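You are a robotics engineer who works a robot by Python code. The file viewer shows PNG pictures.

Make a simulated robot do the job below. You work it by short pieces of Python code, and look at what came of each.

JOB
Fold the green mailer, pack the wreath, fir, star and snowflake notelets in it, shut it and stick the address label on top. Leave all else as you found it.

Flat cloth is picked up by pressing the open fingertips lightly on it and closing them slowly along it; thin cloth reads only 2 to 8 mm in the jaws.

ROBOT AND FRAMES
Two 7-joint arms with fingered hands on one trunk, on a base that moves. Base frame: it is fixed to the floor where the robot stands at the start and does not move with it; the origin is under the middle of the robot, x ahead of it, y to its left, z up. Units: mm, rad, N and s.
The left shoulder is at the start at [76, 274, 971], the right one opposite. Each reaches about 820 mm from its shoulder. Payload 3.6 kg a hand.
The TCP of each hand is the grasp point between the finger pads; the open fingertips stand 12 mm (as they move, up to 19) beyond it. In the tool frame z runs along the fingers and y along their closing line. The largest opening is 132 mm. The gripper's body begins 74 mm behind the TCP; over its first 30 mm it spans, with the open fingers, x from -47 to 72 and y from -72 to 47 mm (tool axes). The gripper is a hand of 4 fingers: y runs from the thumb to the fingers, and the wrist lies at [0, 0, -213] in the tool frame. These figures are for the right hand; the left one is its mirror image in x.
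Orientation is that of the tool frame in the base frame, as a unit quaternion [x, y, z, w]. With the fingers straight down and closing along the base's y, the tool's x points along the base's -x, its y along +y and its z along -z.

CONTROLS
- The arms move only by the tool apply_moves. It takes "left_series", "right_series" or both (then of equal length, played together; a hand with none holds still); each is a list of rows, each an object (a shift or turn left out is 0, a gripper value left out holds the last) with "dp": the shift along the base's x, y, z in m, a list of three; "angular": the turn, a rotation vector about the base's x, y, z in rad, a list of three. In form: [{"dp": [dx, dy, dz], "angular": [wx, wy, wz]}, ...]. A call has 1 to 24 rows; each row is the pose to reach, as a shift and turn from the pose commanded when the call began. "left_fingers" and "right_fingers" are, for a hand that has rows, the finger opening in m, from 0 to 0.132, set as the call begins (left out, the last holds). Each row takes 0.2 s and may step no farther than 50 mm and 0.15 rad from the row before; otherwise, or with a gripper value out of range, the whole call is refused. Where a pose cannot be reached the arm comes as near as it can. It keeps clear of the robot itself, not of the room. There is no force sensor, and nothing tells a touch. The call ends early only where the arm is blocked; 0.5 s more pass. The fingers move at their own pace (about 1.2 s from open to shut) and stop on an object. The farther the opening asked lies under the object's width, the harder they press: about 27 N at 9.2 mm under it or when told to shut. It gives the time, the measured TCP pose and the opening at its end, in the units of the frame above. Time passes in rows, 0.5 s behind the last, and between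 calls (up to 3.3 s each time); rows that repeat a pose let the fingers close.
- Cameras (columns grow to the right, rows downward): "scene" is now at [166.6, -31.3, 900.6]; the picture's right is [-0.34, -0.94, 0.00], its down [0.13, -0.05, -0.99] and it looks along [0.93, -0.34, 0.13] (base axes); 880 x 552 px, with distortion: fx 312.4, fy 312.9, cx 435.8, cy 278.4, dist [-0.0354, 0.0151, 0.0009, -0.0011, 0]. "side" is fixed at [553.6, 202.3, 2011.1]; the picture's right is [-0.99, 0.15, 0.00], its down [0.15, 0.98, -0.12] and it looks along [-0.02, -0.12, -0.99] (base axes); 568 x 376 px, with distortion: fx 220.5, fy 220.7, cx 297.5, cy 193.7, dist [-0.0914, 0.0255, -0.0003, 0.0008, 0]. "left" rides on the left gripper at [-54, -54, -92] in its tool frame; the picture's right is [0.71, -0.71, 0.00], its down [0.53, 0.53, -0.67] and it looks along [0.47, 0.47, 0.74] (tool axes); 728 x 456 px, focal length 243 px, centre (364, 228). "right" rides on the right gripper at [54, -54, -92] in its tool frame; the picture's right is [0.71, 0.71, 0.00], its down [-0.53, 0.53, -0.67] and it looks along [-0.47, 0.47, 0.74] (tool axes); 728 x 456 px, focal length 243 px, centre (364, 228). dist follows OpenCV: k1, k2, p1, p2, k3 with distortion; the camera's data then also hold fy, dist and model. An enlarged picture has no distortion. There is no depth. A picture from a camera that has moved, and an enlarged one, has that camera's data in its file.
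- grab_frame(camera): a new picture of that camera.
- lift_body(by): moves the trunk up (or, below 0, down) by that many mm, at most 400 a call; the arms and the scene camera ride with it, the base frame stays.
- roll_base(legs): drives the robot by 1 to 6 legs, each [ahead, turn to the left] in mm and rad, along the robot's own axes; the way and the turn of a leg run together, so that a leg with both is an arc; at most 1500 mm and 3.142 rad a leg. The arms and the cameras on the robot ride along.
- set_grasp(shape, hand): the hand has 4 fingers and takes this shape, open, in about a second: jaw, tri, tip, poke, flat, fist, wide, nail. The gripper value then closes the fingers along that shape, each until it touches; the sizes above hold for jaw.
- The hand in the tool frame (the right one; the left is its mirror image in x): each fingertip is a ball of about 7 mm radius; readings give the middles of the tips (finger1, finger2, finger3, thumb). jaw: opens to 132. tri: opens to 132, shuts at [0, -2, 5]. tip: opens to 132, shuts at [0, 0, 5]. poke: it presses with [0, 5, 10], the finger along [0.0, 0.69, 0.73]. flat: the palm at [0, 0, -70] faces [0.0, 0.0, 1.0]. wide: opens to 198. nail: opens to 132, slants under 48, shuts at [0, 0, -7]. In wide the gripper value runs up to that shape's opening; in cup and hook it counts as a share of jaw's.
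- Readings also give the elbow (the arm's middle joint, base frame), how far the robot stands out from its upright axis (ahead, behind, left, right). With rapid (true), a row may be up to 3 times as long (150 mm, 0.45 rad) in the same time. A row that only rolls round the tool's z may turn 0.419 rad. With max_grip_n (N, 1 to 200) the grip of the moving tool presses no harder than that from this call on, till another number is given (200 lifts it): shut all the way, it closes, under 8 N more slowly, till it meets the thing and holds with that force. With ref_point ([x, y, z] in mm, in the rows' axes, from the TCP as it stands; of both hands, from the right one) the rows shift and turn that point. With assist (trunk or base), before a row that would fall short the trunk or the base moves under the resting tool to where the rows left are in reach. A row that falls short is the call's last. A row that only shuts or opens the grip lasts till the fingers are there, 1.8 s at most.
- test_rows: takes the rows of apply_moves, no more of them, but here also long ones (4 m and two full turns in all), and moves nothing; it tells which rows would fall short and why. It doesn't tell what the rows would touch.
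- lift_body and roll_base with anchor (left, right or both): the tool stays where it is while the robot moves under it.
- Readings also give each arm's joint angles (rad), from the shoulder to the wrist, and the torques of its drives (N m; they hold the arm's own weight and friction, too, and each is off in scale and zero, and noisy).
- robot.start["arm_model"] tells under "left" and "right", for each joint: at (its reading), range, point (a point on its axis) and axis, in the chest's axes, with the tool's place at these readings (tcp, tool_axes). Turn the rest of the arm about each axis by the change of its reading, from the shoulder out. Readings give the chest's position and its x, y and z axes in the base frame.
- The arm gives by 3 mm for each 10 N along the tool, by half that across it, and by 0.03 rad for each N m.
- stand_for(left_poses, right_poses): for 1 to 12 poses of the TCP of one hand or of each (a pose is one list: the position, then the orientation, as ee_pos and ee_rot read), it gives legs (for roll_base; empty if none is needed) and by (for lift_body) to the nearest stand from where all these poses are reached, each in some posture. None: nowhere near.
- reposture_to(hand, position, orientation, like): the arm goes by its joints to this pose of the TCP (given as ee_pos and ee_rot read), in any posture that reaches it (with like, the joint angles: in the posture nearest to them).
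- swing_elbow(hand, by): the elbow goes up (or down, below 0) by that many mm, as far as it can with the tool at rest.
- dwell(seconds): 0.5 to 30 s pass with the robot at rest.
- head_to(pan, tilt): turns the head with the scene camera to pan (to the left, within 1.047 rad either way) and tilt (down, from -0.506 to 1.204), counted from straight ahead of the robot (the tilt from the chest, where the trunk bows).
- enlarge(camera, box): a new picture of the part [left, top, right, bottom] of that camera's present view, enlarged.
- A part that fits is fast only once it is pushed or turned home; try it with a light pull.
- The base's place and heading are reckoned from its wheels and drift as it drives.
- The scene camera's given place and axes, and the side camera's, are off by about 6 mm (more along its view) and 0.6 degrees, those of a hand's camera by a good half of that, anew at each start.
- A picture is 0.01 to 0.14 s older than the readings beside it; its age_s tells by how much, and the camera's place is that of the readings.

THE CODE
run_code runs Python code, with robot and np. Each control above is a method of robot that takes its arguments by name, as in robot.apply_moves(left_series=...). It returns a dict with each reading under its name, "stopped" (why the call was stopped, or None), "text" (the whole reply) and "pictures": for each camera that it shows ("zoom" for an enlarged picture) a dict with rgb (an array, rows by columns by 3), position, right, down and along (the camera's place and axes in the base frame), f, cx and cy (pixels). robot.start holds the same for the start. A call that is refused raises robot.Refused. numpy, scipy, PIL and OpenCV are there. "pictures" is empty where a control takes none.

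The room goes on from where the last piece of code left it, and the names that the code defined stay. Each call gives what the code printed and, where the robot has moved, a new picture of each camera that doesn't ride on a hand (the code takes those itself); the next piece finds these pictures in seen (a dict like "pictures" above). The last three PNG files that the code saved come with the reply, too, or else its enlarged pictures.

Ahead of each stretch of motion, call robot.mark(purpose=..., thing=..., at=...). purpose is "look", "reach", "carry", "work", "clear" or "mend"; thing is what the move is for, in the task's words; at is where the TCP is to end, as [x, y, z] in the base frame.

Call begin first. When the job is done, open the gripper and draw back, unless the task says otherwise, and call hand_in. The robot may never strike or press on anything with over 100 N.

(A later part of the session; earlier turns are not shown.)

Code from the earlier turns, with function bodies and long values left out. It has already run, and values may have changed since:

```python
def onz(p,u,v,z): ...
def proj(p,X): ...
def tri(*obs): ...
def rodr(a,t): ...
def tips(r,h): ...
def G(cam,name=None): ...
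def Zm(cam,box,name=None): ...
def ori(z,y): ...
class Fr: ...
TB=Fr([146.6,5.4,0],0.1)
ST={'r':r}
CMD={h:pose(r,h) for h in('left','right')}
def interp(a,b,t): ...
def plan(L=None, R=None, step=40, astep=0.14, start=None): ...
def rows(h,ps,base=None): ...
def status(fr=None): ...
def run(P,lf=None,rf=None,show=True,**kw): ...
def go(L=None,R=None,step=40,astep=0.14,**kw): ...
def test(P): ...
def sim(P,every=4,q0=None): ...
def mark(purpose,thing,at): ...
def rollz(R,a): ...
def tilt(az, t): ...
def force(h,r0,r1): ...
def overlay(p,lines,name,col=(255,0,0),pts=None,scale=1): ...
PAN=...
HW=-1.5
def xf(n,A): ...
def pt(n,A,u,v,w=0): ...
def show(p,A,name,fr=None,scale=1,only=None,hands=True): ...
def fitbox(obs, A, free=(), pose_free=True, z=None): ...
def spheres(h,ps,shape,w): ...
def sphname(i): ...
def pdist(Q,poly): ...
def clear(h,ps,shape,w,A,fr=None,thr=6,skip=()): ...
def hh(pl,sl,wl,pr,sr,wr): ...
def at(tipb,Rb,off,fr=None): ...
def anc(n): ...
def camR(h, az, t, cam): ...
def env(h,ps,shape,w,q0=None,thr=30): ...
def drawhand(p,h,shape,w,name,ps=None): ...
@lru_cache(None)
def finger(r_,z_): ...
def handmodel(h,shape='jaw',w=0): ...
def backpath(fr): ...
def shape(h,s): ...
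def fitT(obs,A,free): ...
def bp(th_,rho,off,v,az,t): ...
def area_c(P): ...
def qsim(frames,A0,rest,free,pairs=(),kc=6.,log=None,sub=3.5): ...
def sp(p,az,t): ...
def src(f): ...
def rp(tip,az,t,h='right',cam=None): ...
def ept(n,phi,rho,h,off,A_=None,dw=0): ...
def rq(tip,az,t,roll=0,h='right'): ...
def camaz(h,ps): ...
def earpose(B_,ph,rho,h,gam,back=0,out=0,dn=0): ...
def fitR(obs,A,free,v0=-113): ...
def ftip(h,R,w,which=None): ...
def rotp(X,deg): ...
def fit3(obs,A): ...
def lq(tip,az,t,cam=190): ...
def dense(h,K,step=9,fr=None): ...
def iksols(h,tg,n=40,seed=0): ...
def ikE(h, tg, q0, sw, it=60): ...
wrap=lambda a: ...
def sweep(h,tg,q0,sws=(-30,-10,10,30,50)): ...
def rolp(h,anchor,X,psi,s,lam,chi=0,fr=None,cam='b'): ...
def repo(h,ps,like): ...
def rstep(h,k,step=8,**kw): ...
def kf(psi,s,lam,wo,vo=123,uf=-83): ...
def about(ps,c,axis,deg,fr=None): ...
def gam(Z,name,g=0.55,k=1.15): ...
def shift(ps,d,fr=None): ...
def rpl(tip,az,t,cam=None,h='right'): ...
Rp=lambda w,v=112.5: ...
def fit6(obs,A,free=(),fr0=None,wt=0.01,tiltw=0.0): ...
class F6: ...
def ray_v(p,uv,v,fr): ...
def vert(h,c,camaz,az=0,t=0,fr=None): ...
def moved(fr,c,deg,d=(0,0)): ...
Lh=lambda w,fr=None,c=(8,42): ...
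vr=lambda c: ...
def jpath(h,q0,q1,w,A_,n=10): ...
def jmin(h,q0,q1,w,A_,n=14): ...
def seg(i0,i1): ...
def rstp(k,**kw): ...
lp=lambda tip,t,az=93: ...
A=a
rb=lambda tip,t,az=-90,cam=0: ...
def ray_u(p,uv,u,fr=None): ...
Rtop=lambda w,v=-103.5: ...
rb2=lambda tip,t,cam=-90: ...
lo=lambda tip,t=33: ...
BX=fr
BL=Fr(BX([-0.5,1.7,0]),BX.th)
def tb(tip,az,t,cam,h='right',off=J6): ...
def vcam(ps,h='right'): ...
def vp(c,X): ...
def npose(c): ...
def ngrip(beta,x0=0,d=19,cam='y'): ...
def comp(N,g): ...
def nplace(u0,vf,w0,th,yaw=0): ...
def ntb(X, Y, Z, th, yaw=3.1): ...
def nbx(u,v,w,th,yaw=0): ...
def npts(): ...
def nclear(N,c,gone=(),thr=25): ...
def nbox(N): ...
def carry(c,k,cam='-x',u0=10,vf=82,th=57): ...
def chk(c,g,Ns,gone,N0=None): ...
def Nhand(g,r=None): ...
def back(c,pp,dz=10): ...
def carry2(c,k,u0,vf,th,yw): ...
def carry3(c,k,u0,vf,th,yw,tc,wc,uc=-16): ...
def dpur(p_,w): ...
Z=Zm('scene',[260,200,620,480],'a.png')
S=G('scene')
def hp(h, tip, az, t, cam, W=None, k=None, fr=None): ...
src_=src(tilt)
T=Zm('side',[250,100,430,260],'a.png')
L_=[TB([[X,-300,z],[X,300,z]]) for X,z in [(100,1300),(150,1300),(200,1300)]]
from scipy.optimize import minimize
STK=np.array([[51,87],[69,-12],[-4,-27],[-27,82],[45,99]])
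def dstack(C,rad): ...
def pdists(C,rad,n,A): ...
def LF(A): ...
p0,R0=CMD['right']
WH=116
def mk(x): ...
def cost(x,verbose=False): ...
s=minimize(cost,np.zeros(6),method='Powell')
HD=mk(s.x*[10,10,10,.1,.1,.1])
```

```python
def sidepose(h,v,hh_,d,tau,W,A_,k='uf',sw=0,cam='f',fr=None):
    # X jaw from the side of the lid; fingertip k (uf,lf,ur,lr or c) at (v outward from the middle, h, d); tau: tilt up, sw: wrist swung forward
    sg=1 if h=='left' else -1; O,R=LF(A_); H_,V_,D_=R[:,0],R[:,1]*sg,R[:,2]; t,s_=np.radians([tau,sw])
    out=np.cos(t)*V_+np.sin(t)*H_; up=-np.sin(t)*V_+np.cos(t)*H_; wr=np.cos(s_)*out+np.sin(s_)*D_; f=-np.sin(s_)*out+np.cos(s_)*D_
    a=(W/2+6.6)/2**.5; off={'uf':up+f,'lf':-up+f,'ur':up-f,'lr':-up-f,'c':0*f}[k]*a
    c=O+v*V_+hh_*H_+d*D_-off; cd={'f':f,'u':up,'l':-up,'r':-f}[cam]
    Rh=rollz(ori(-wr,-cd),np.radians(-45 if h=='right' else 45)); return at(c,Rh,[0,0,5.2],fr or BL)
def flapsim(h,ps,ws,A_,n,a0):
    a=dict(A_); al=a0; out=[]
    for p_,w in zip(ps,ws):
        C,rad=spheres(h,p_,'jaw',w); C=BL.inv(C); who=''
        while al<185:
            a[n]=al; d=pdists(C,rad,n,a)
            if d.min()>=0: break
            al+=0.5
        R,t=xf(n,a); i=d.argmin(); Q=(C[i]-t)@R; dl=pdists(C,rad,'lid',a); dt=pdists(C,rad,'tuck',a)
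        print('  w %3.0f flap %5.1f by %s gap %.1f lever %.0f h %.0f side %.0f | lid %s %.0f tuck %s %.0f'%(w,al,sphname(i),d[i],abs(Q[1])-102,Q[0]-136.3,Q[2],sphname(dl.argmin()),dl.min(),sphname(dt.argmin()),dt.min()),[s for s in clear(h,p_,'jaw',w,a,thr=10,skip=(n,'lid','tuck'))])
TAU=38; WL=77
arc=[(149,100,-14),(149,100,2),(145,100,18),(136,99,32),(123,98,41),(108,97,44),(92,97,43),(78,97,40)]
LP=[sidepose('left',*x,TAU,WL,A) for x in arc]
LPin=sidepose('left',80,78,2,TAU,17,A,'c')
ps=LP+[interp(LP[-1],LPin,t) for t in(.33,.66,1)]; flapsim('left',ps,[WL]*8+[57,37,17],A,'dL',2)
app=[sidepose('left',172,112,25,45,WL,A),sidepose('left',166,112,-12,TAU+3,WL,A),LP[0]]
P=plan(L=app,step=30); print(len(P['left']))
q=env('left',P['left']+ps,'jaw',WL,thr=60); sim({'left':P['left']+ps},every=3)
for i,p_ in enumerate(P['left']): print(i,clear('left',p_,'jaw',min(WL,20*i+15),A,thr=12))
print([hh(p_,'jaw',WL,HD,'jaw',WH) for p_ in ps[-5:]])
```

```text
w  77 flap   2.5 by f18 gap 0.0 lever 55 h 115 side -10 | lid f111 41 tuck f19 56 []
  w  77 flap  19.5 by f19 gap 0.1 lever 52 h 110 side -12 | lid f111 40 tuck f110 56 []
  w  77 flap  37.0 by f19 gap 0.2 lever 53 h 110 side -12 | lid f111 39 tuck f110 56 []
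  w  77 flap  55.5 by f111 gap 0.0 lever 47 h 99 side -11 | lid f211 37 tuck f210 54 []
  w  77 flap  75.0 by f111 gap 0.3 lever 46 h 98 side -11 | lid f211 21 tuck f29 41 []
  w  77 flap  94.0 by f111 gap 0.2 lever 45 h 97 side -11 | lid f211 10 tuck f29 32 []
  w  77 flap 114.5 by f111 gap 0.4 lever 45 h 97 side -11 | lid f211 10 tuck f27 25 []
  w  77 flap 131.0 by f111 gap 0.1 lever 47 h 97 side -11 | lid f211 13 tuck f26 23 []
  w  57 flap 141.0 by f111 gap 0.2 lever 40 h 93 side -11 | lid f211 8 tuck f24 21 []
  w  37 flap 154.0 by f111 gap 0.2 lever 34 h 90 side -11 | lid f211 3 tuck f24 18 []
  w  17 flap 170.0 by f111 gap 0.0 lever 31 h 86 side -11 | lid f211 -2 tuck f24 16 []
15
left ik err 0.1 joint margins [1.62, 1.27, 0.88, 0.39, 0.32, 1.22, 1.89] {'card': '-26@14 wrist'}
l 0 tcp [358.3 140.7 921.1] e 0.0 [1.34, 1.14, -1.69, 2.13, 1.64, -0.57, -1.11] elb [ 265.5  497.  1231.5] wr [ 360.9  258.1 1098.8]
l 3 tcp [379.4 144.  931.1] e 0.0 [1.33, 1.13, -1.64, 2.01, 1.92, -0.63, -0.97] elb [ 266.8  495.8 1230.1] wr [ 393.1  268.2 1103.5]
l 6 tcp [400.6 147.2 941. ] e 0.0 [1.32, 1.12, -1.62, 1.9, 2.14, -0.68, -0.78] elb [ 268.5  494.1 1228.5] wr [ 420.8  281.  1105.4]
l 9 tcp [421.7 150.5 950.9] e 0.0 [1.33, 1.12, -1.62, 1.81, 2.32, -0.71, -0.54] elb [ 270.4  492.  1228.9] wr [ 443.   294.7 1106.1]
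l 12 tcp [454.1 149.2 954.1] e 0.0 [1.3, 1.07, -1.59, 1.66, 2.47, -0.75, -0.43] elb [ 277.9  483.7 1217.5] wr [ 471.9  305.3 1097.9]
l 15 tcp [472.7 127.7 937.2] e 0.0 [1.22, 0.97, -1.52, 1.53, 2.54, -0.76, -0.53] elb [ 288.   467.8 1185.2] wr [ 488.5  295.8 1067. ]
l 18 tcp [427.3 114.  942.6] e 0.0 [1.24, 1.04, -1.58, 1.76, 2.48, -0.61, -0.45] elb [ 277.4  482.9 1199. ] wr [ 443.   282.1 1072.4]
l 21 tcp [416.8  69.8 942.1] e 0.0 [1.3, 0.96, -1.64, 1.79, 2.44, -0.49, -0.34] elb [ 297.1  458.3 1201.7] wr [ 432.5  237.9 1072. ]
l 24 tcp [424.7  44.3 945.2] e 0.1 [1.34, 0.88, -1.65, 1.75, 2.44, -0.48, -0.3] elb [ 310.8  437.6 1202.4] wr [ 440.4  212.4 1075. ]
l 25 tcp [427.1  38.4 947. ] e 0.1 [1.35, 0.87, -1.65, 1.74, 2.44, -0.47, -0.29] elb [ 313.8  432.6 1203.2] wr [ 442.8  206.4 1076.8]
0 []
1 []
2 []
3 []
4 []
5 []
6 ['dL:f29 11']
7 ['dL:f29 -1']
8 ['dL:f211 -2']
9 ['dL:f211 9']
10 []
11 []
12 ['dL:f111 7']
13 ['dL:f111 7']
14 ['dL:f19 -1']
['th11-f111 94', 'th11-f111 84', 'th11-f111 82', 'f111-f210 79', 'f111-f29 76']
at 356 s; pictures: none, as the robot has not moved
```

```python
def leftfold(A_):
    arc=[(149,98,-15,68,-5),(149,98,2,67,-5),(145,98,18,64,-4),(136,98,32,59,-3),(123,98,41,53,0),(108,97,44,47,0),(92,97,43,42,0),(78,97,40,38,0)]
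    LP=[sidepose('left',v,h_,d,t,WL,A_,sw=s_) for v,h_,d,t,s_ in arc]
    return LP,sidepose('left',80,78,2,38,17,A_,'c')
LP,LPin=leftfold(A)
ps=LP+[interp(LP[-1],LPin,t) for t in(.33,.66,1)]; flapsim('left',ps,[WL]*8+[57,37,17],A,'dL',2)
app=[sidepose('left',172,118,72,64,WL,A,sw=0),sidepose('left',165,128,-10,68,WL,A,sw=-4),LP[0]]
# keep part of the roll for the second leg
app[0]=(app[0][0],interp(CMD['left'],app[1],0.55)[1])
P=plan(L=app,step=30); print(len(P['left']))
q=env('left',P['left']+ps,'jaw',WL,thr=70); sim({'left':P['left']+ps},every=3)
for i,p_ in enumerate(P['left']): print(i,clear('left',p_,'jaw',min(WL,20*i+15),A,thr=14))
print([hh(p_,'jaw',WL,HD,'jaw',WH) for p_ in ps[-5:]])
test({'left':P['left']+ps})
```

```text
w  77 flap   2.0 by f18 gap 1.0 lever 47 h 116 side -11 | lid f19 39 tuck f17 50 []
  w  77 flap  21.5 by f18 gap 0.3 lever 47 h 116 side -11 | lid f110 39 tuck f17 50 []
  w  77 flap  40.0 by f19 gap 0.4 lever 49 h 110 side -12 | lid f111 39 tuck f18 52 []
  w  77 flap  57.5 by f19 gap 0.1 lever 51 h 110 side -12 | lid f211 36 tuck f29 52 []
  w  77 flap  75.0 by f110 gap 0.1 lever 49 h 104 side -12 | lid f211 21 tuck f29 39 []
  w  77 flap  94.0 by f111 gap 0.2 lever 45 h 97 side -11 | lid f211 10 tuck f27 30 []
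  w  77 flap 114.5 by f111 gap 0.4 lever 45 h 97 side -11 | lid f211 10 tuck f27 24 []
  w  77 flap 131.0 by f111 gap 0.1 lever 47 h 97 side -11 | lid f211 13 tuck f26 23 []
  w  57 flap 141.0 by f111 gap 0.2 lever 40 h 93 side -11 | lid f211 8 tuck f24 21 []
  w  37 flap 154.0 by f111 gap 0.2 lever 34 h 90 side -11 | lid f211 3 tuck f24 18 []
  w  17 flap 170.0 by f111 gap 0.0 lever 31 h 86 side -11 | lid f211 -2 tuck f24 16 []
15
left ik err 0.1 joint margins [1.4, 1.21, 0.86, 0.35, 0.6, 0.93, 1.97] {'card': '33@14 wrist'}
l 0 tcp [357.  142.1 926.6] e 0.0 [1.36, 1.14, -1.69, 2.16, 1.57, -0.6, -1.03] elb [ 266.   496.3 1237.9] wr [ 355.7  253.7 1108. ]
l 3 tcp [374.2 149.4 953.1] e 0.0 [1.45, 1.15, -1.67, 2.11, 1.73, -0.71, -0.72] elb [ 270.  490. 1259.] wr [ 378.   248.6 1141.4]
l 6 tcp [391.4 156.7 979.5] e 0.0 [1.53, 1.13, -1.66, 2.03, 1.9, -0.84, -0.45] elb [ 274.6  481.3 1277.9] wr [ 405.3  245.6 1172.5]
l 9 tcp [432.9 153.7 978.8] e 0.0 [1.56, 1.02, -1.67, 1.79, 2.06, -0.95, -0.26] elb [ 297.5  453.3 1274.9] wr [ 459.6  236.1 1173.2]
l 12 tcp [474.4 150.7 978. ] e 0.0 [1.57, 0.89, -1.69, 1.51, 2.22, -1.08, -0.08] elb [ 318.8  420.3 1267.3] wr [ 515.3  230.9 1171. ]
l 15 tcp [475.4 134.5 947.1] e 0.0 [1.52, 0.81, -1.7, 1.45, 2.21, -1.05, -0.09] elb [ 329.   403.5 1247.2] wr [ 520.   214.7 1139.3]
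l 18 tcp [428.4 119.5 950. ] e 0.0 [1.47, 0.95, -1.68, 1.73, 2.18, -0.82, -0.02] elb [ 307.5  443.4 1246.4] wr [ 463.2  229.5 1129. ]
l 21 tcp [417.   71.3 943.8] e 0.0 [1.28, 0.95, -1.56, 1.8, 2.23, -0.57, -0.13] elb [ 296.9  458.  1198. ] wr [ 434.4  229.8 1084.9]
l 24 tcp [424.7  44.3 945.2] e 0.1 [1.24, 0.88, -1.52, 1.75, 2.26, -0.54, -0.17] elb [ 303.7  444.6 1180.6] wr [ 440.4  212.4 1075. ]
l 25 tcp [427.1  38.4 947. ] e 0.1 [1.25, 0.87, -1.52, 1.74, 2.26, -0.54, -0.16] elb [ 306.9  439.6 1181.2] wr [ 442.8  206.4 1076.8]
0 []
1 []
2 []
3 []
4 []
5 []
6 []
7 ['dL:f211 14']
8 ['dL:f211 6']
9 []
10 []
11 ['dL:f111 13']
12 ['dL:f111 13']
13 ['dL:f110 3']
14 ['dL:f18 1']
['f211-f211 96', 'th11-f111 84', 'th11-f111 82', 'f111-f210 79', 'f111-f29 76']
every row is in reach
left fingertips at the last pose, as now bent (base frame): [[565.0, 79.0, 947.0], [572.0, 80.0, 946.0], [571.0, 84.0, 940.0], [564.0, 84.0, 942.0]]
at 356 s; pictures: scene, side
```

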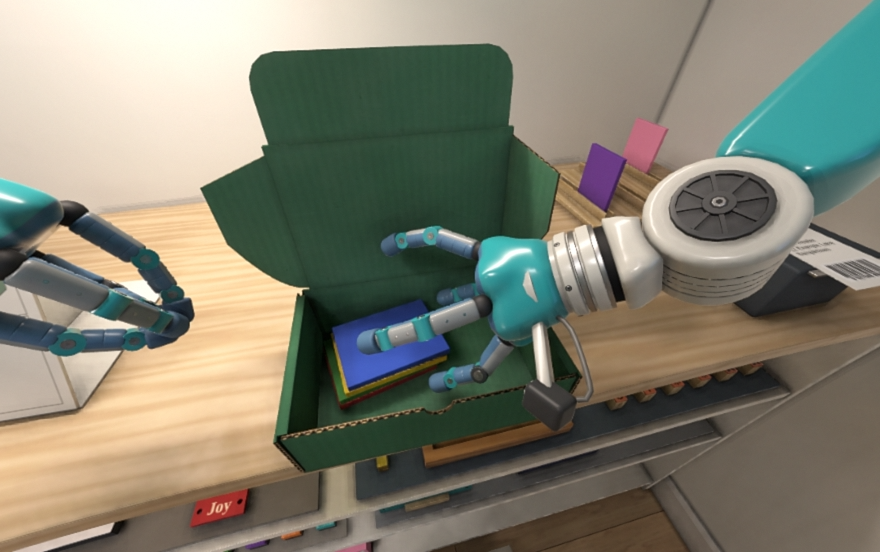

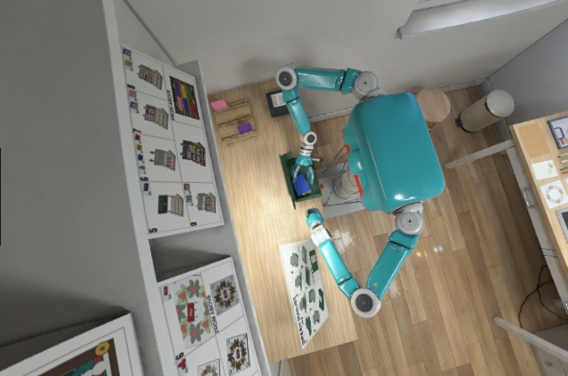

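```python
app=[sidepose('left',176,128,72,64,WL,A,sw=0),sidepose('left',167,133,-12,68,WL,A,sw=-4)]
app[0]=(app[0][0],interp(CMD['left'],app[1],0.55)[1])
PL=plan(L=app,step=30)['left']; n=len(PL)
HP=shift(HD,[1.5,0,-6])
PR=plan(R=[shift(HD,[-2,0,2]),HP],step=[6,3],astep=0.05)['right']; PR=PR+[HP]*(n-len(PR))
print(n,[clear('left',p_,'jaw',WL,A,thr=12) for p_ in PL[5:]])
r0=ST['r']
mark('reach','left dust flap of the mailer',LP[0][0])
r=run({'left':PL,'right':PR},lf=WL,max_grip_n=200)
print(force('right',r0,r),BL.inv(tips(r,'right')))
Z=Zm('scene',[140,10,620,490]); show(gam(Z,'a.png'),A,'a.png',only=['dR','dL','lid','tuck','F']); H=G('left','b.png'); H2=G('right','c.png')
```

```text
13 [[], [], [], [], [], [], [], []]
L tcp [134.6 198.8 181. ] err [-1.4 -0.6  1.1] aerr 0.005 w 77.5 q [1.58, 0.9, -1.68, 1.5, 2.23, -1.09, -0.08] elb [ 315.9  419.9 1271.5]
   tau [12.73, 5.35, 4.4, -3.72, 0.17, -0.04, 0.27]
R tcp [23.6  0.1 51.4] err [1.7 0.9 4.4] aerr 0.009 w 116.1 q [1.29, 0.78, -2.06, 2.05, 2.51, 0.51, -0.51] elb [ 318.7 -421.4 1166.9]
   tau [8.83, 3.53, -0.62, -0.34, 0.45, -0.21, -0.39]
t 359.0 chest [151.7, 4.4, 1210.5] stopped None
[-1.3 -1.1 15. ] [[-10.4  44.4  81.8]
 [ 73.5  11.5  88.8]
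 [ 62.5 -39.4  14.5]
 [-19.6  -5.7   7.8]]
at 359 s; pictures: scene, side, a.png, b.png, c.png
```

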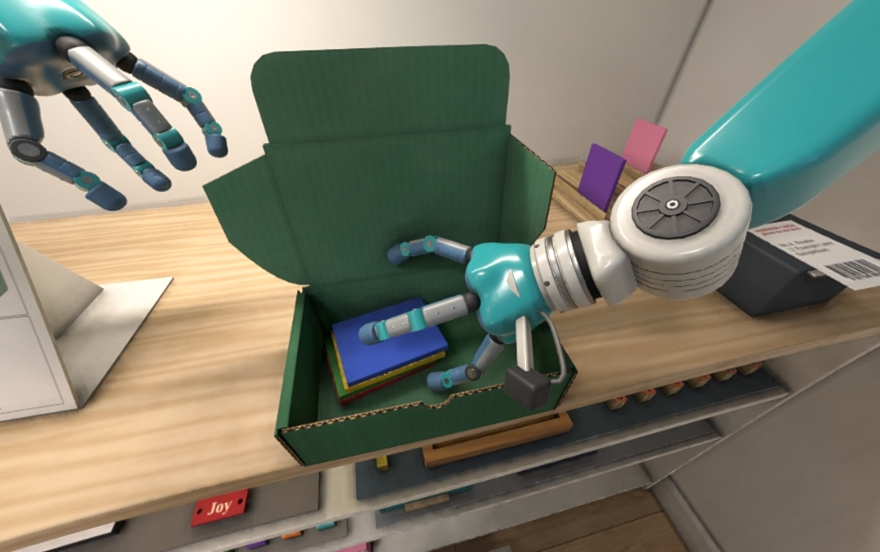

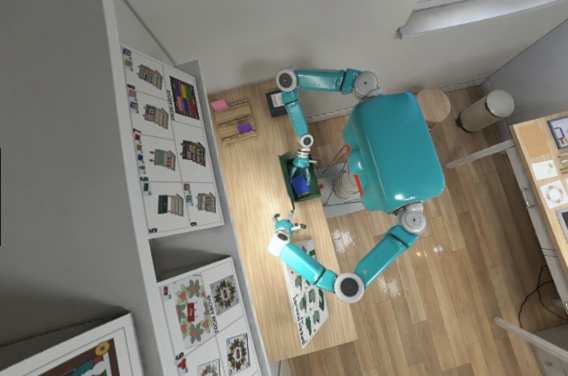

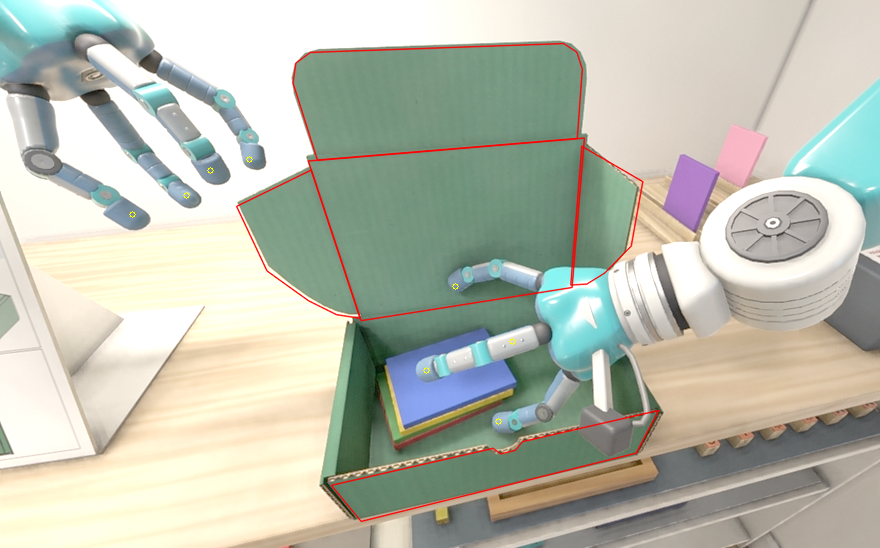

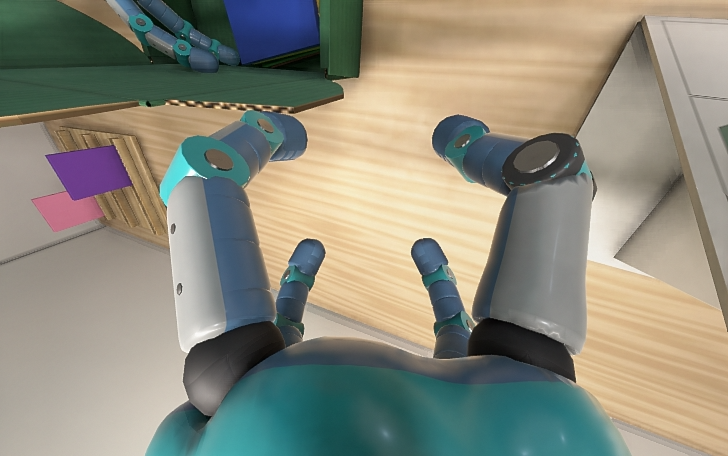

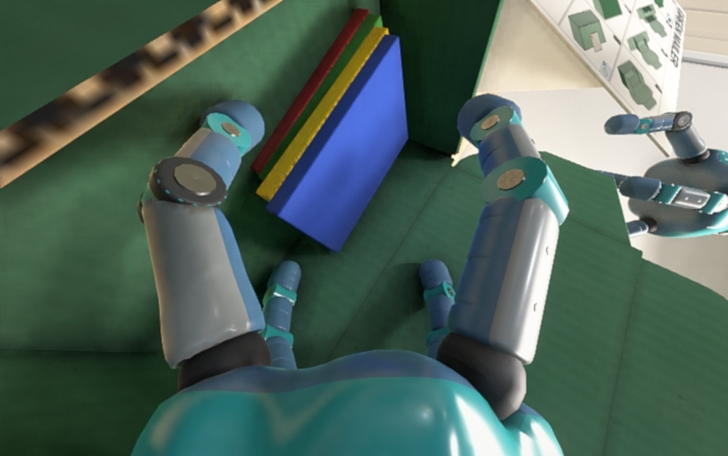

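```python
Z1=Zm('scene',[190,110,350,310]); gam(Z1,'a.png'); Z2=Zm('scene',[260,340,600,480]); gam(Z2,'b.png'); Z3=Zm('left',[0,0,400,200]); gam(Z3,'c.png')
print(Z1['rgb'].shape,Z2['rgb'].shape,Z3['rgb'].shape)
```

```text
(548, 880, 3) (548, 880, 3) (456, 728, 3)
at 359 s; pictures: a.png, b.png, c.png
```

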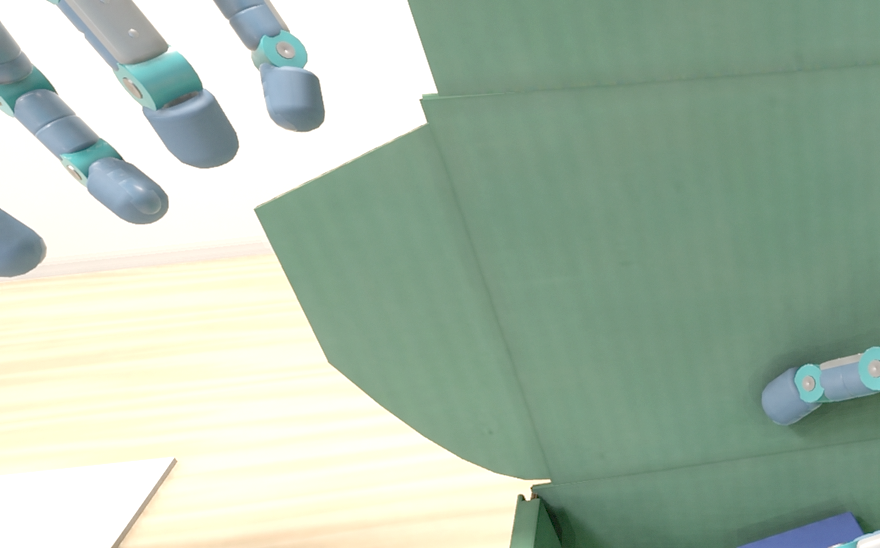

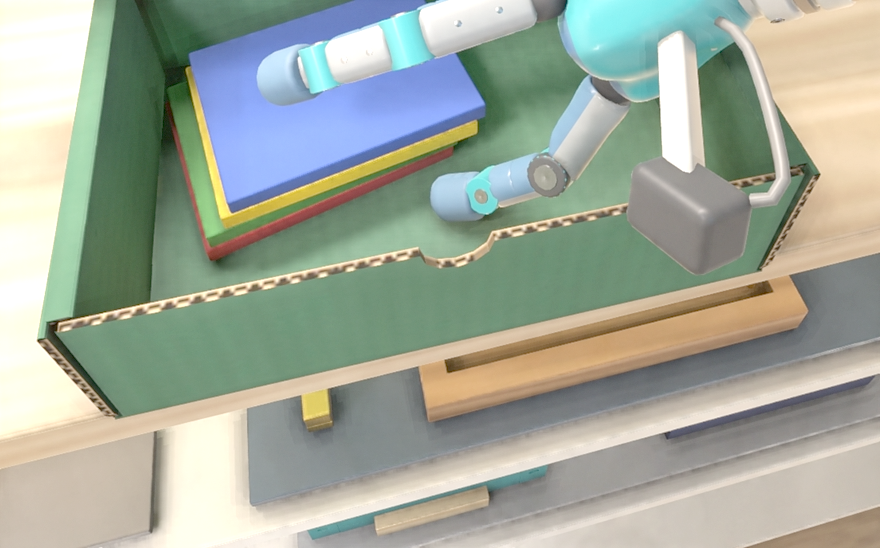

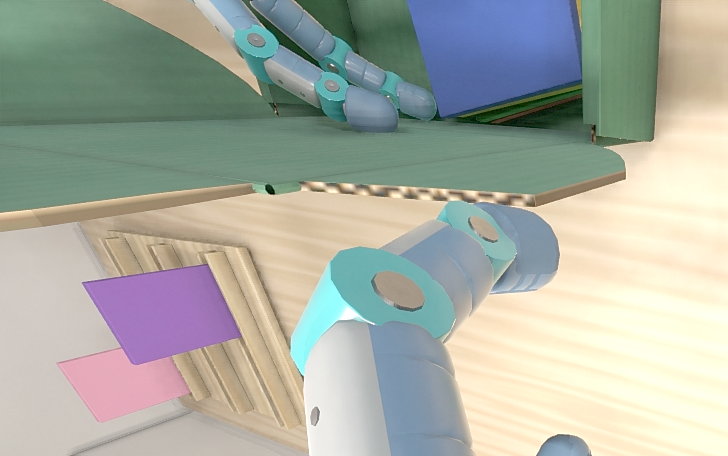

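```python
obs=[(Z1,(256,208),'dL',(248,157,0)),(Z1,(329,362),'dL',(197,157,0)),(Z1,(427,124),'dL',(267,102,0)),
     (Z2,(419,247),'F',(-136,10,0)),(Z2,(491,231),'F',(-136,-10,0)),(Z2,(57,322),'F',(-136,110,0)),(Z2,(803,165),'F',(-136,-110,0)),
     (Z3,(535,194),'dL',(248,157,0)),(Z3,(625,171),'dL',(197,157,0)),(Z3,(301,182),'dL',(267,102,0))]
fr,a=fitbox(obs,A,free=('lid','dL'))
fr2,a2=fitbox(obs[:7],A,free=('lid','dL'))
for nm,(f_,a_) in dict(all=(fr,a),scene=(fr2,a2)).items():
    print(nm,BL.inv(f_(pt('dL',a_,248,157,0))),BL.inv(f_(pt('dL',a_,267,102,0))),'old',pt('dL',A,248,157,0))
print(BL.inv(tri((Z1,256,208),(Z3,535,194))[0]),tri((Z1,256,208),(Z3,535,194))[1])
```

```text
res [-1.8  2.1 -1.2  1.3 -0.   2.5  1.  -0.5 -1.1  0.1 -0.2  1.3 -2.2 -0.5 -2.6  1.4 -1.6 -0.2  1.  -0.3] shift [3.1 1.6 0. ] dth -0.51 deg {'lid': -0.8, 'dL': -1.1}
res [ 0.5  0.6  0.1 -0.   1.4  1.3  1.1 -0.5 -1.   0.2 -0.1  1.1 -1.9 -0.2] shift [3.  1.4 0. ] dth -0.62 deg {'lid': -2.0, 'dL': -1.8}
all [ 92.8 156.2 174.4] [ 93.2 101.2 193.4] old [ 89.1 156.9 174.3]
scene [ 96.  155.8 174.1] [ 96.  100.8 193.2] old [ 89.1 156.9 174.3]
[ 93.1 155.8 174.6] [1.4, 1.4]
at 359 s; pictures: none, as the robot has not moved
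```

```python
def setbox(fr,off=(-0.5,1.7)):
    global BX,BL
    BX=fr; BL=Fr(BX([off[0],off[1],0]),BX.th); print('box TB',TB.inv(BX.O),'yaw %.1f'%np.degrees(BX.th-TB.th))
setbox(fr,(0,0.8)); A.update(lid=-1,dL=-1)
LP,LPin=leftfold(A)
P=plan(L=LP[:5],step=[16,18,18,18,18]); print(len(P['left'])); env('left',P['left'],'jaw',WL,thr=70)
mark('work','left dust flap of the mailer',LP[4][0])
r0=ST['r']; r=run(P)
print(force('left',r0,r),force('right',r0,r))
A['dL']=75
Z=Zm('scene',[140,10,620,490]); show(gam(Z,'a.png'),A,'a.png',only=['dR','dL','lid','tuck','F']); H=G('left'); show(gam(H,'b.png'),A,'b.png',only=['dL','lid','tuck'])
```

```text
box TB [347.2 -47.1 802.8] yaw 0.4
7
left ik err 0.2 joint margins [1.41, 1.22, 0.86, 0.68, 0.65, 0.94, 2.92] {'card': '37@2 wrist'}
L tcp [ 75.6 153.8 146.4] err [ 0.5  1.4 -0.5] aerr 0.008 w 76.6 q [1.44, 0.99, -1.69, 1.83, 2.12, -0.64, 0.0] elb [ 301.4  455.3 1246.8]
   tau [10.39, 4.58, 4.92, -1.15, 0.51, 0.11, 0.13]
R tcp [20.2 -1.8 52.6] err [1.4 0.4 5.6] aerr 0.005 w 117.3 q [1.27, 0.78, -2.05, 2.04, 2.49, 0.52, -0.51] elb [ 318.2 -424.1 1171.3]
   tau [9.24, 3.29, -1.89, -1.03, 1.29, -0.31, -0.08]
t 360.9 chest [150.3, 5.9, 1214.7] stopped None
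[2.7 2.8 1.4] [-1.4 -0.7  3.9]
at 362 s; pictures: scene, side, a.png, b.png
```

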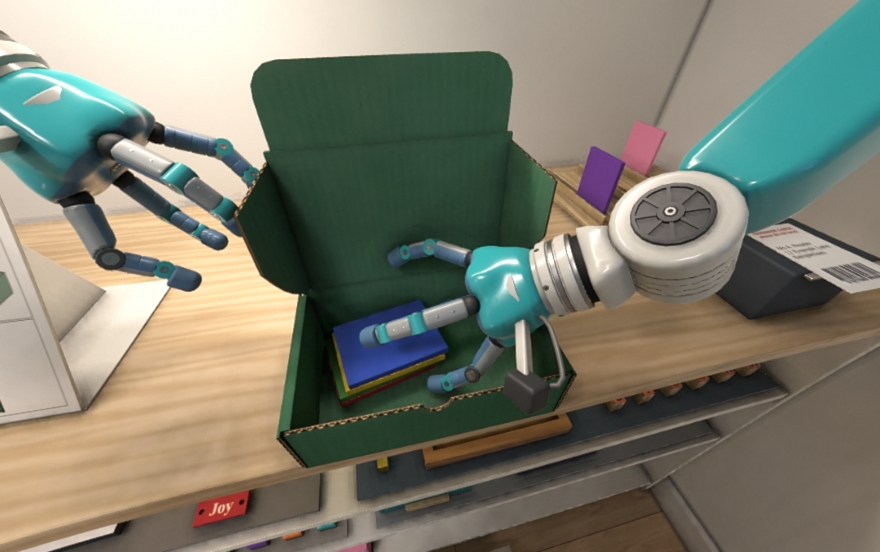

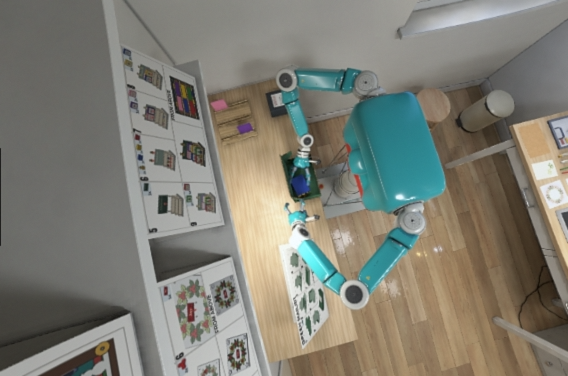

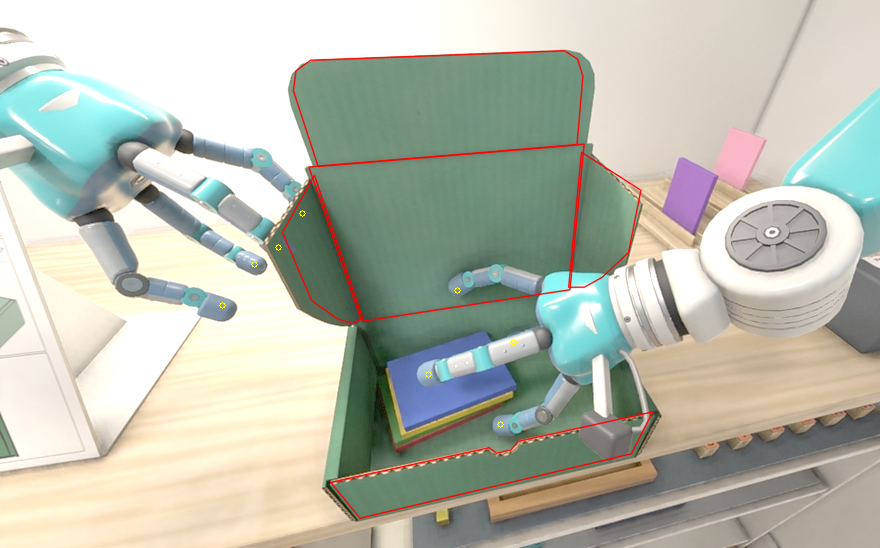

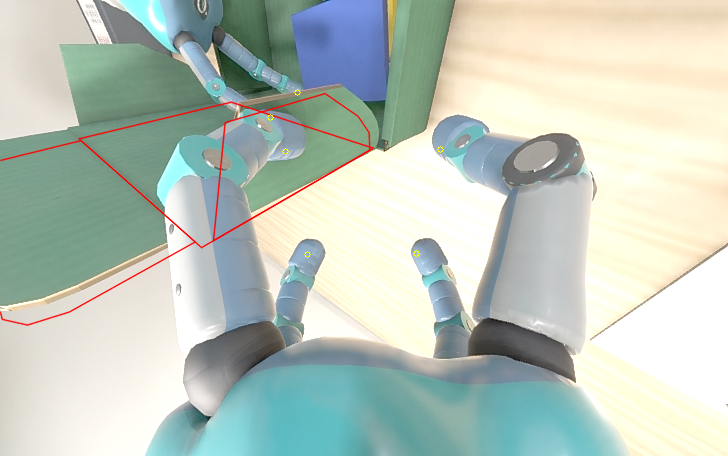

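```python
LOUT=sidepose('left',119,97,45,48,WL,A)
env('left',LP[5:]+[LPin,LOUT],'jaw',WL,thr=70)
mark('work','left dust flap of the mailer',LPin[0])
r=go(L=LP[5:],step=17,show=False)
def ltips(h,r=None):
    O,R=LF(A); return (BL.inv(tips(r or ST['r'],h))-O)@R
print(ltips('left'))
r=run({'left':[interp(LP[-1],LPin,t) for t in(.3,.6,.85,1)]},lf=10,max_grip_n=15,show=False)
tp=ltips('left'); print(tp,r['left_width'],r['time']); H=G('left'); S=G('scene')
sep=tp[0,2]-tp[1,2]; print('sep',sep)
if sep<27 and not r['stopped']:
    mark('clear','left dust flap of the mailer',LOUT[0])
    r=run({'left':[interp(LPin,LP[-1],t) for t in(.3,.65,1)]+plan(L=[LOUT],step=14,start={'left':LP[-1]})['left']},lf=WL)
gam(H,'a.png'); gam(S,'b.png'); H2=G('left'); gam(H2,'c.png')
```

```text
left ik err 0.0 joint margins [1.6, 1.26, 0.92, 0.68, 0.62, 1.41, 2.79] {'card': '36@2 wrist'}
[[ 97.9  78.   38.6]
 [ 98.3  79.1 -25.4]
 [ 48.3 117.8 -24.9]
 [ 48.3 119.   38.4]]
[[100.2  61.3  29.6]
 [ 93.2  73.1 -10.9]
 [ 71.5  87.8 -10.3]
 [ 74.7  87.3  11.9]] 36.7 365.0
sep 40.440322442733745
at 365 s; pictures: scene, side, a.png, b.png, c.png
```

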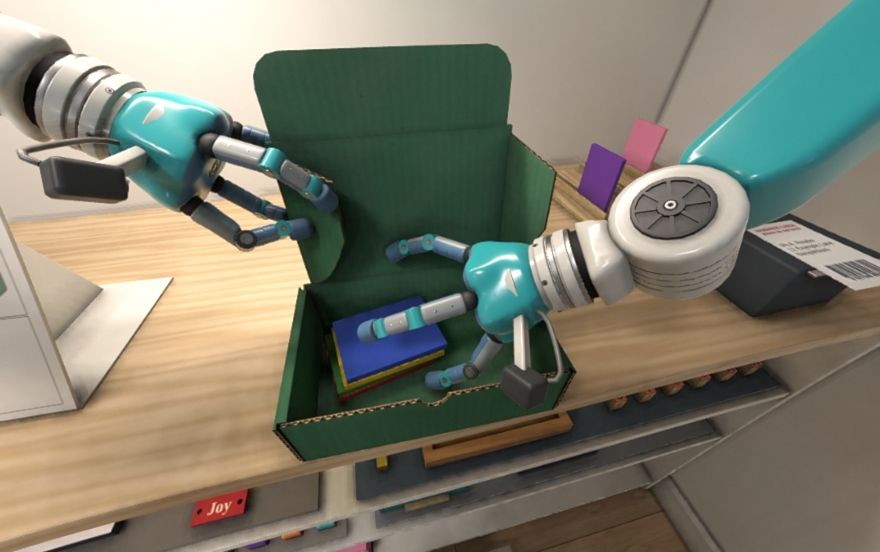

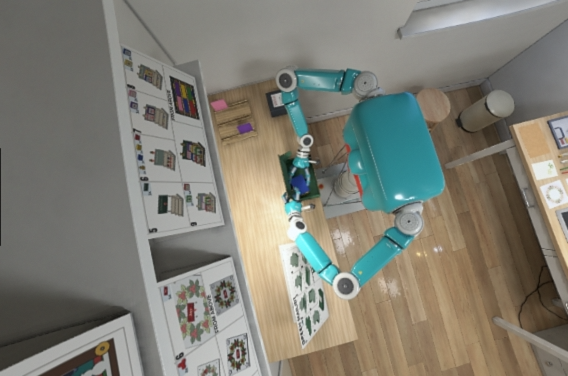

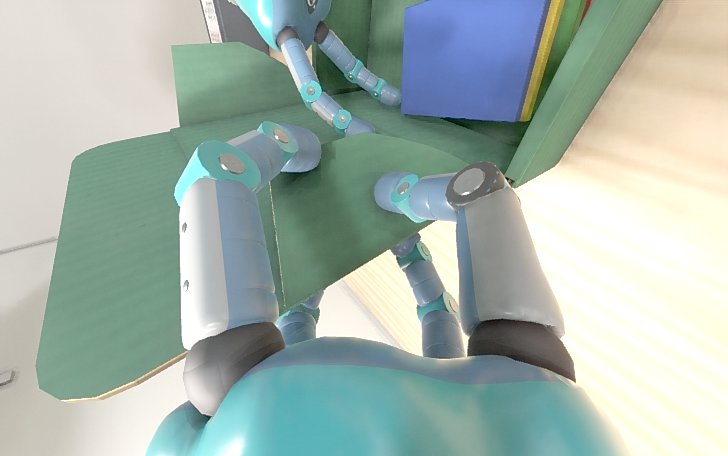

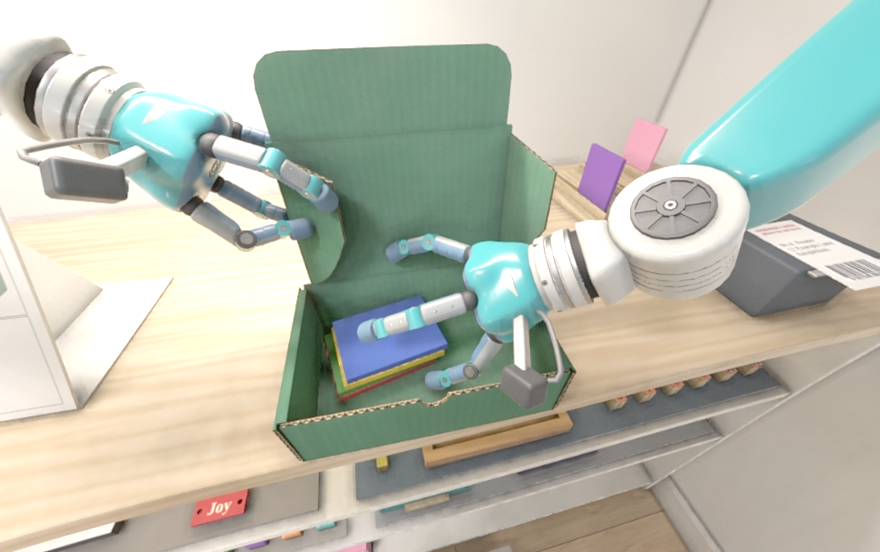

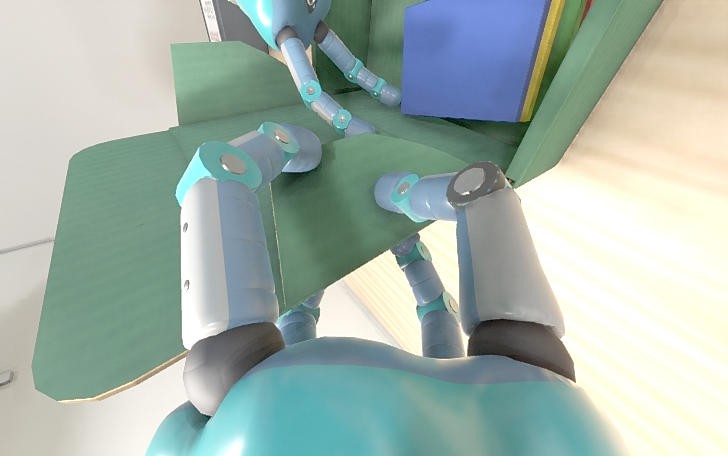

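```python
g_=robot.grab_frame(camera='left'); print([k for k in g_ if k!='pictures']); print(g_['text'][:900])
Z=Zm('scene',[230,110,400,310]); gam(Z,'a.png')
```

```text
['stopped', 'text', 'taken']
taken
at 365 s; pictures: a.png
```

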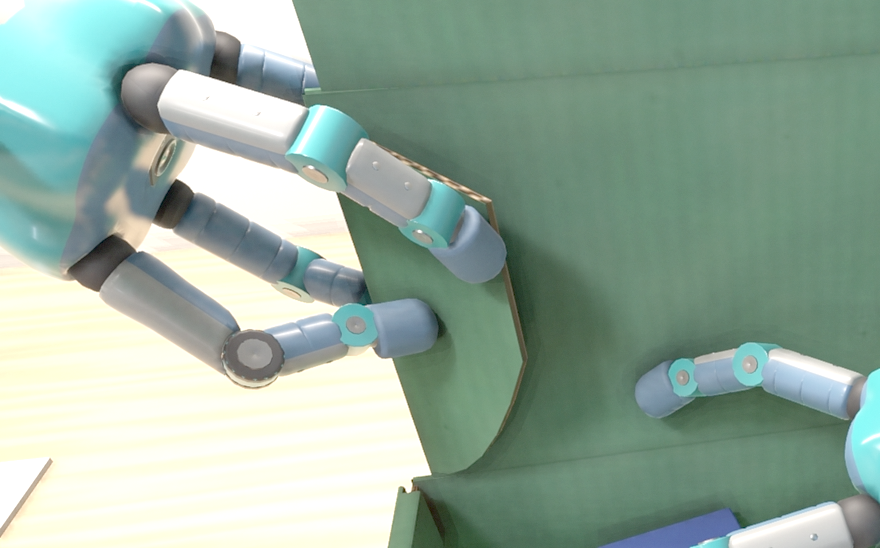

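```python
Z2=Zm('scene',[260,340,600,480]); gam(Z2,'b.png')
a=dict(A,dL=155)
for al in (145,155,165,175):
    a['dL']=al; print(al,proj(Z,BX(np.array([pt('dL',a,248,157,-3),pt('dL',a,197,157,-3),pt('lid',a,273,102,0),pt('dL',a,139,102,0)]))).round().tolist())
a['dL']=160; H=G('left'); show(gam(H,'a.png'),a,'a.png',only=['dL','lid','tuck'],scale=1.5)
```

```text
145 [[469.0, 214.0], [508.0, 372.0], [295.0, 107.0], [427.0, 477.0]]
155 [[489.0, 203.0], [525.0, 358.0], [295.0, 107.0], [426.0, 477.0]]
165 [[503.0, 192.0], [536.0, 344.0], [295.0, 107.0], [426.0, 477.0]]
175 [[510.0, 182.0], [542.0, 331.0], [295.0, 107.0], [425.0, 477.0]]
at 365 s; pictures: b.png, a.png
```

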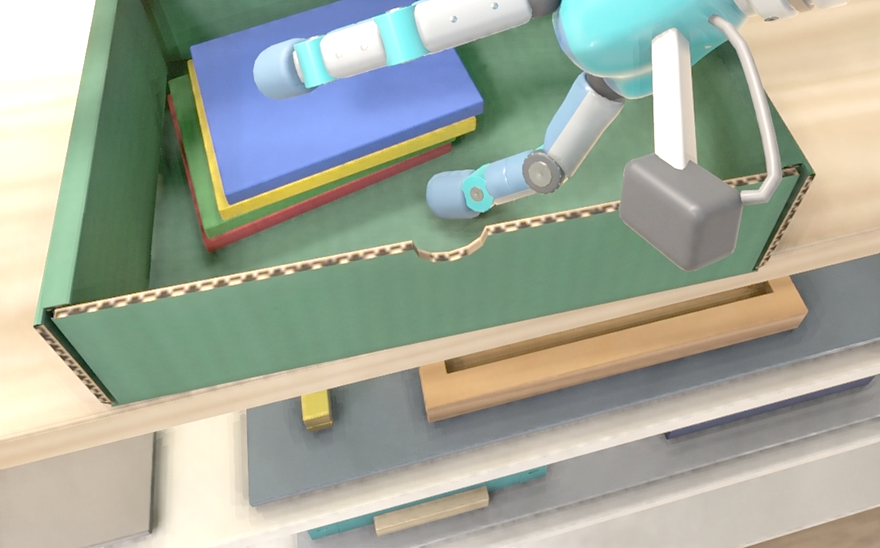

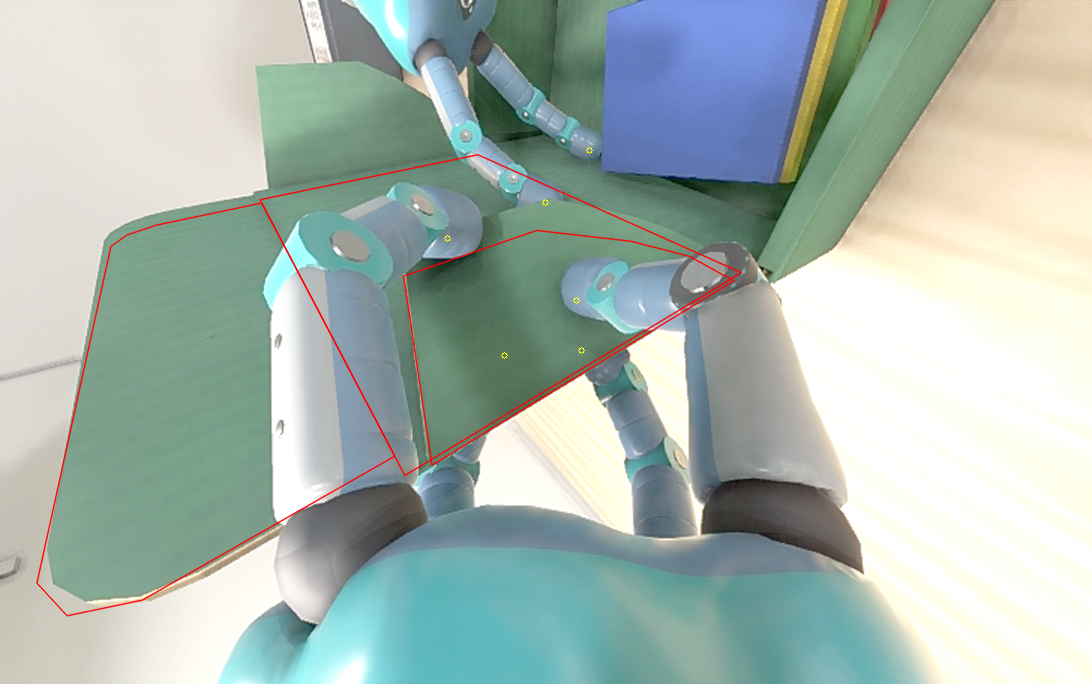

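```python
print(r['left_fingertips'],r['left_width']); status(); print(force('left',r0,r),force('right',r0,r))
obs=[(Z,(493,201),'dL',(248,157,-3)),(Z,(525,360),'dL',(197,157,-3)),
     (Z2,(413,240),'F',(-136,10,0)),(Z2,(485,225),'F',(-136,-10,0)),(Z2,(53,308),'F',(-136,110,0)),(Z2,(799,167),'F',(-136,-110,0)),
     (H,(370,133),'dL',(197,157,-3)),(H,(285,309),'dL',(267,102,-3))]
fr,a=fitbox(obs,dict(A,dL=150),free=('lid','dL'))
```

```text
[[-37.6, -0.1, 5.5], [0.2, 19.2, 0.5], [18.2, 0.2, 2.3], [0.4, -13.4, 0.7]] 36.7
L tcp [ 81.4  82.6 146.1] err [-0.6 -2.2  1.7] aerr 0.005 w 36.7 q [1.27, 0.87, -1.54, 1.75, 2.25, -0.51, -0.17] elb [ 306.6  440.3 1185.5]
   tau [11.21, 6.92, 4.12, -1.84, 0.03, -0.02, 0.26]
R tcp [23.1 -1.1 52. ] err [4.3 1.1 5. ] aerr 0.010 w 115.6 q [1.29, 0.78, -2.05, 2.05, 2.51, 0.52, -0.51] elb [ 317.3 -419.3 1170. ]
   tau [7.27, 3.17, -3.17, 0.14, 0.86, -0.61, -0.42]
t 365.0 chest [152.0, 3.6, 1211.2] stopped None
[ 1.7 -2.8 -0.8] [2.2 1.8 3.1]
res [-4.8  3.1 -2.9  1.9  1.1 -0.1 -0.9  0.8  0.6  0.3 -1.3  0.1 -7.7  2.6 -0.6 -1.5] shift [ 2.1 -0.8  0. ] dth -1.52 deg {'lid': -0.4, 'dL': 146.3}
at 365 s; pictures: none, as the robot has not moved
```

```python
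setbox(Fr(fr.O,fr.th),(0,0.8)); A.update(lid=-1)
LP,LPin=leftfold(A); LOUT=sidepose('left',119,97,45,48,WL,A)
mark('work','left dust flap of the mailer',LPin[0])
r=run({'left':[interp(CMD['left'],LPin,.5),LPin,LPin]},lf=0,max_grip_n=20,show=False)
tp=ltips('left'); print(tp,r['left_width'],r['time'],r['left_fingertips']); H=G('left'); S=Zm('scene',[230,110,400,310])
sep=tp[0,2]-tp[1,2]; print('sep',sep)
if sep<27 and not r['stopped']:
    mark('clear','left dust flap of the mailer',LOUT[0])
    r=run({'left':[interp(LPin,LP[-1],t) for t in(.3,.65,1)]+plan(L=[LOUT],step=14,start={'left':LP[-1]})['left']},lf=WL)
gam(H,'a.png'); gam(S,'b.png'); H2=G('left'); gam(H2,'c.png')
```

```text
box TB [349.4 -47.9 802.8] yaw -1.1
[[99.2 61.5 29.3]
 [90.2 77.2 -6.6]
 [73.6 87.3 -5.9]
 [73.9 87.8 13.6]] 36.3 366.2 [[-37.0, 0.0, 5.8], [0.1, 14.2, -0.7], [13.4, 0.2, 1.7], [-0.1, -13.8, 1.0]]
sep 35.987691058062204
at 366 s; pictures: scene, side, a.png, b.png, c.png
```

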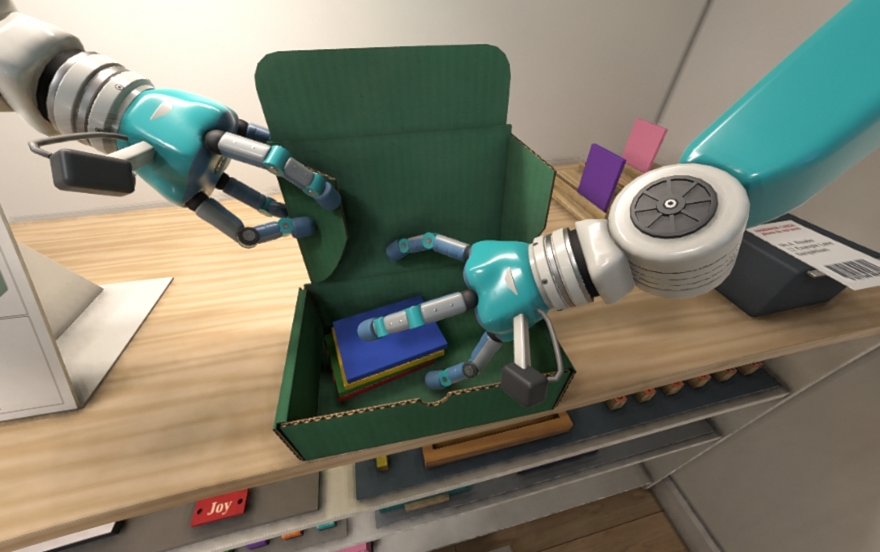

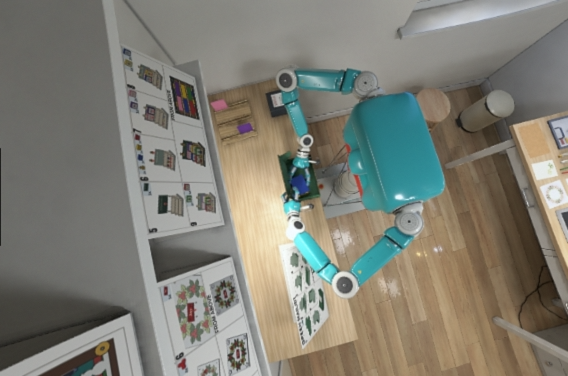

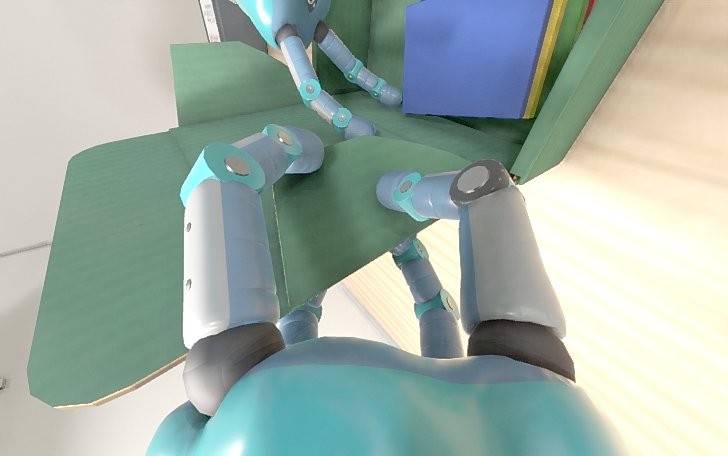

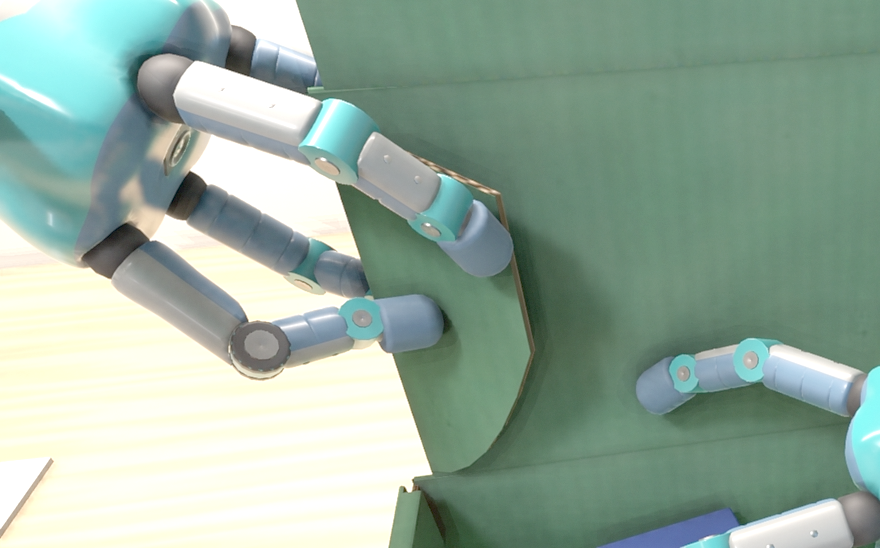

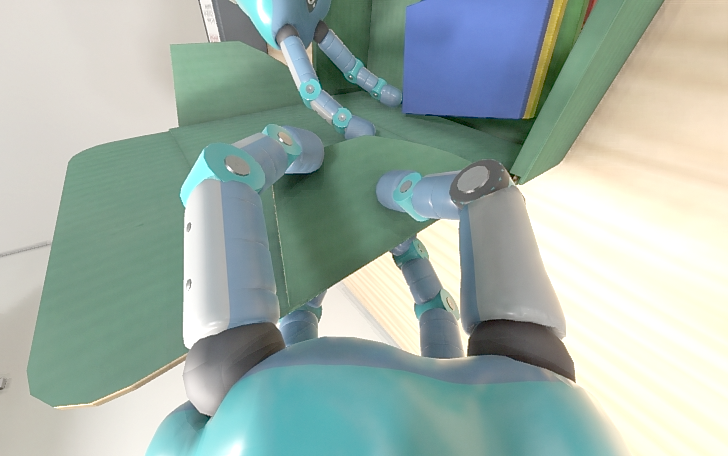

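```python
r=run({'left':[CMD['left']]*2},lf=20,max_grip_n=20,show=False)
tp=ltips('left'); print(tp,r['left_width'],r['time'],r['left_fingertips']); H=G('left'); S=Zm('scene',[230,110,400,310])
gam(H,'a.png'); gam(S,'b.png')
```

```text
[[99.2 61.4 29.3]
 [90.2 77.1 -6.7]
 [73.6 87.2 -6. ]
 [73.9 87.7 13.5]] 36.3 367.1 [[-37.0, 0.0, 5.8], [0.1, 14.2, -0.7], [13.4, 0.2, 1.7], [-0.1, -13.8, 1.0]]
at 367 s; pictures: scene, side, a.png, b.png
```

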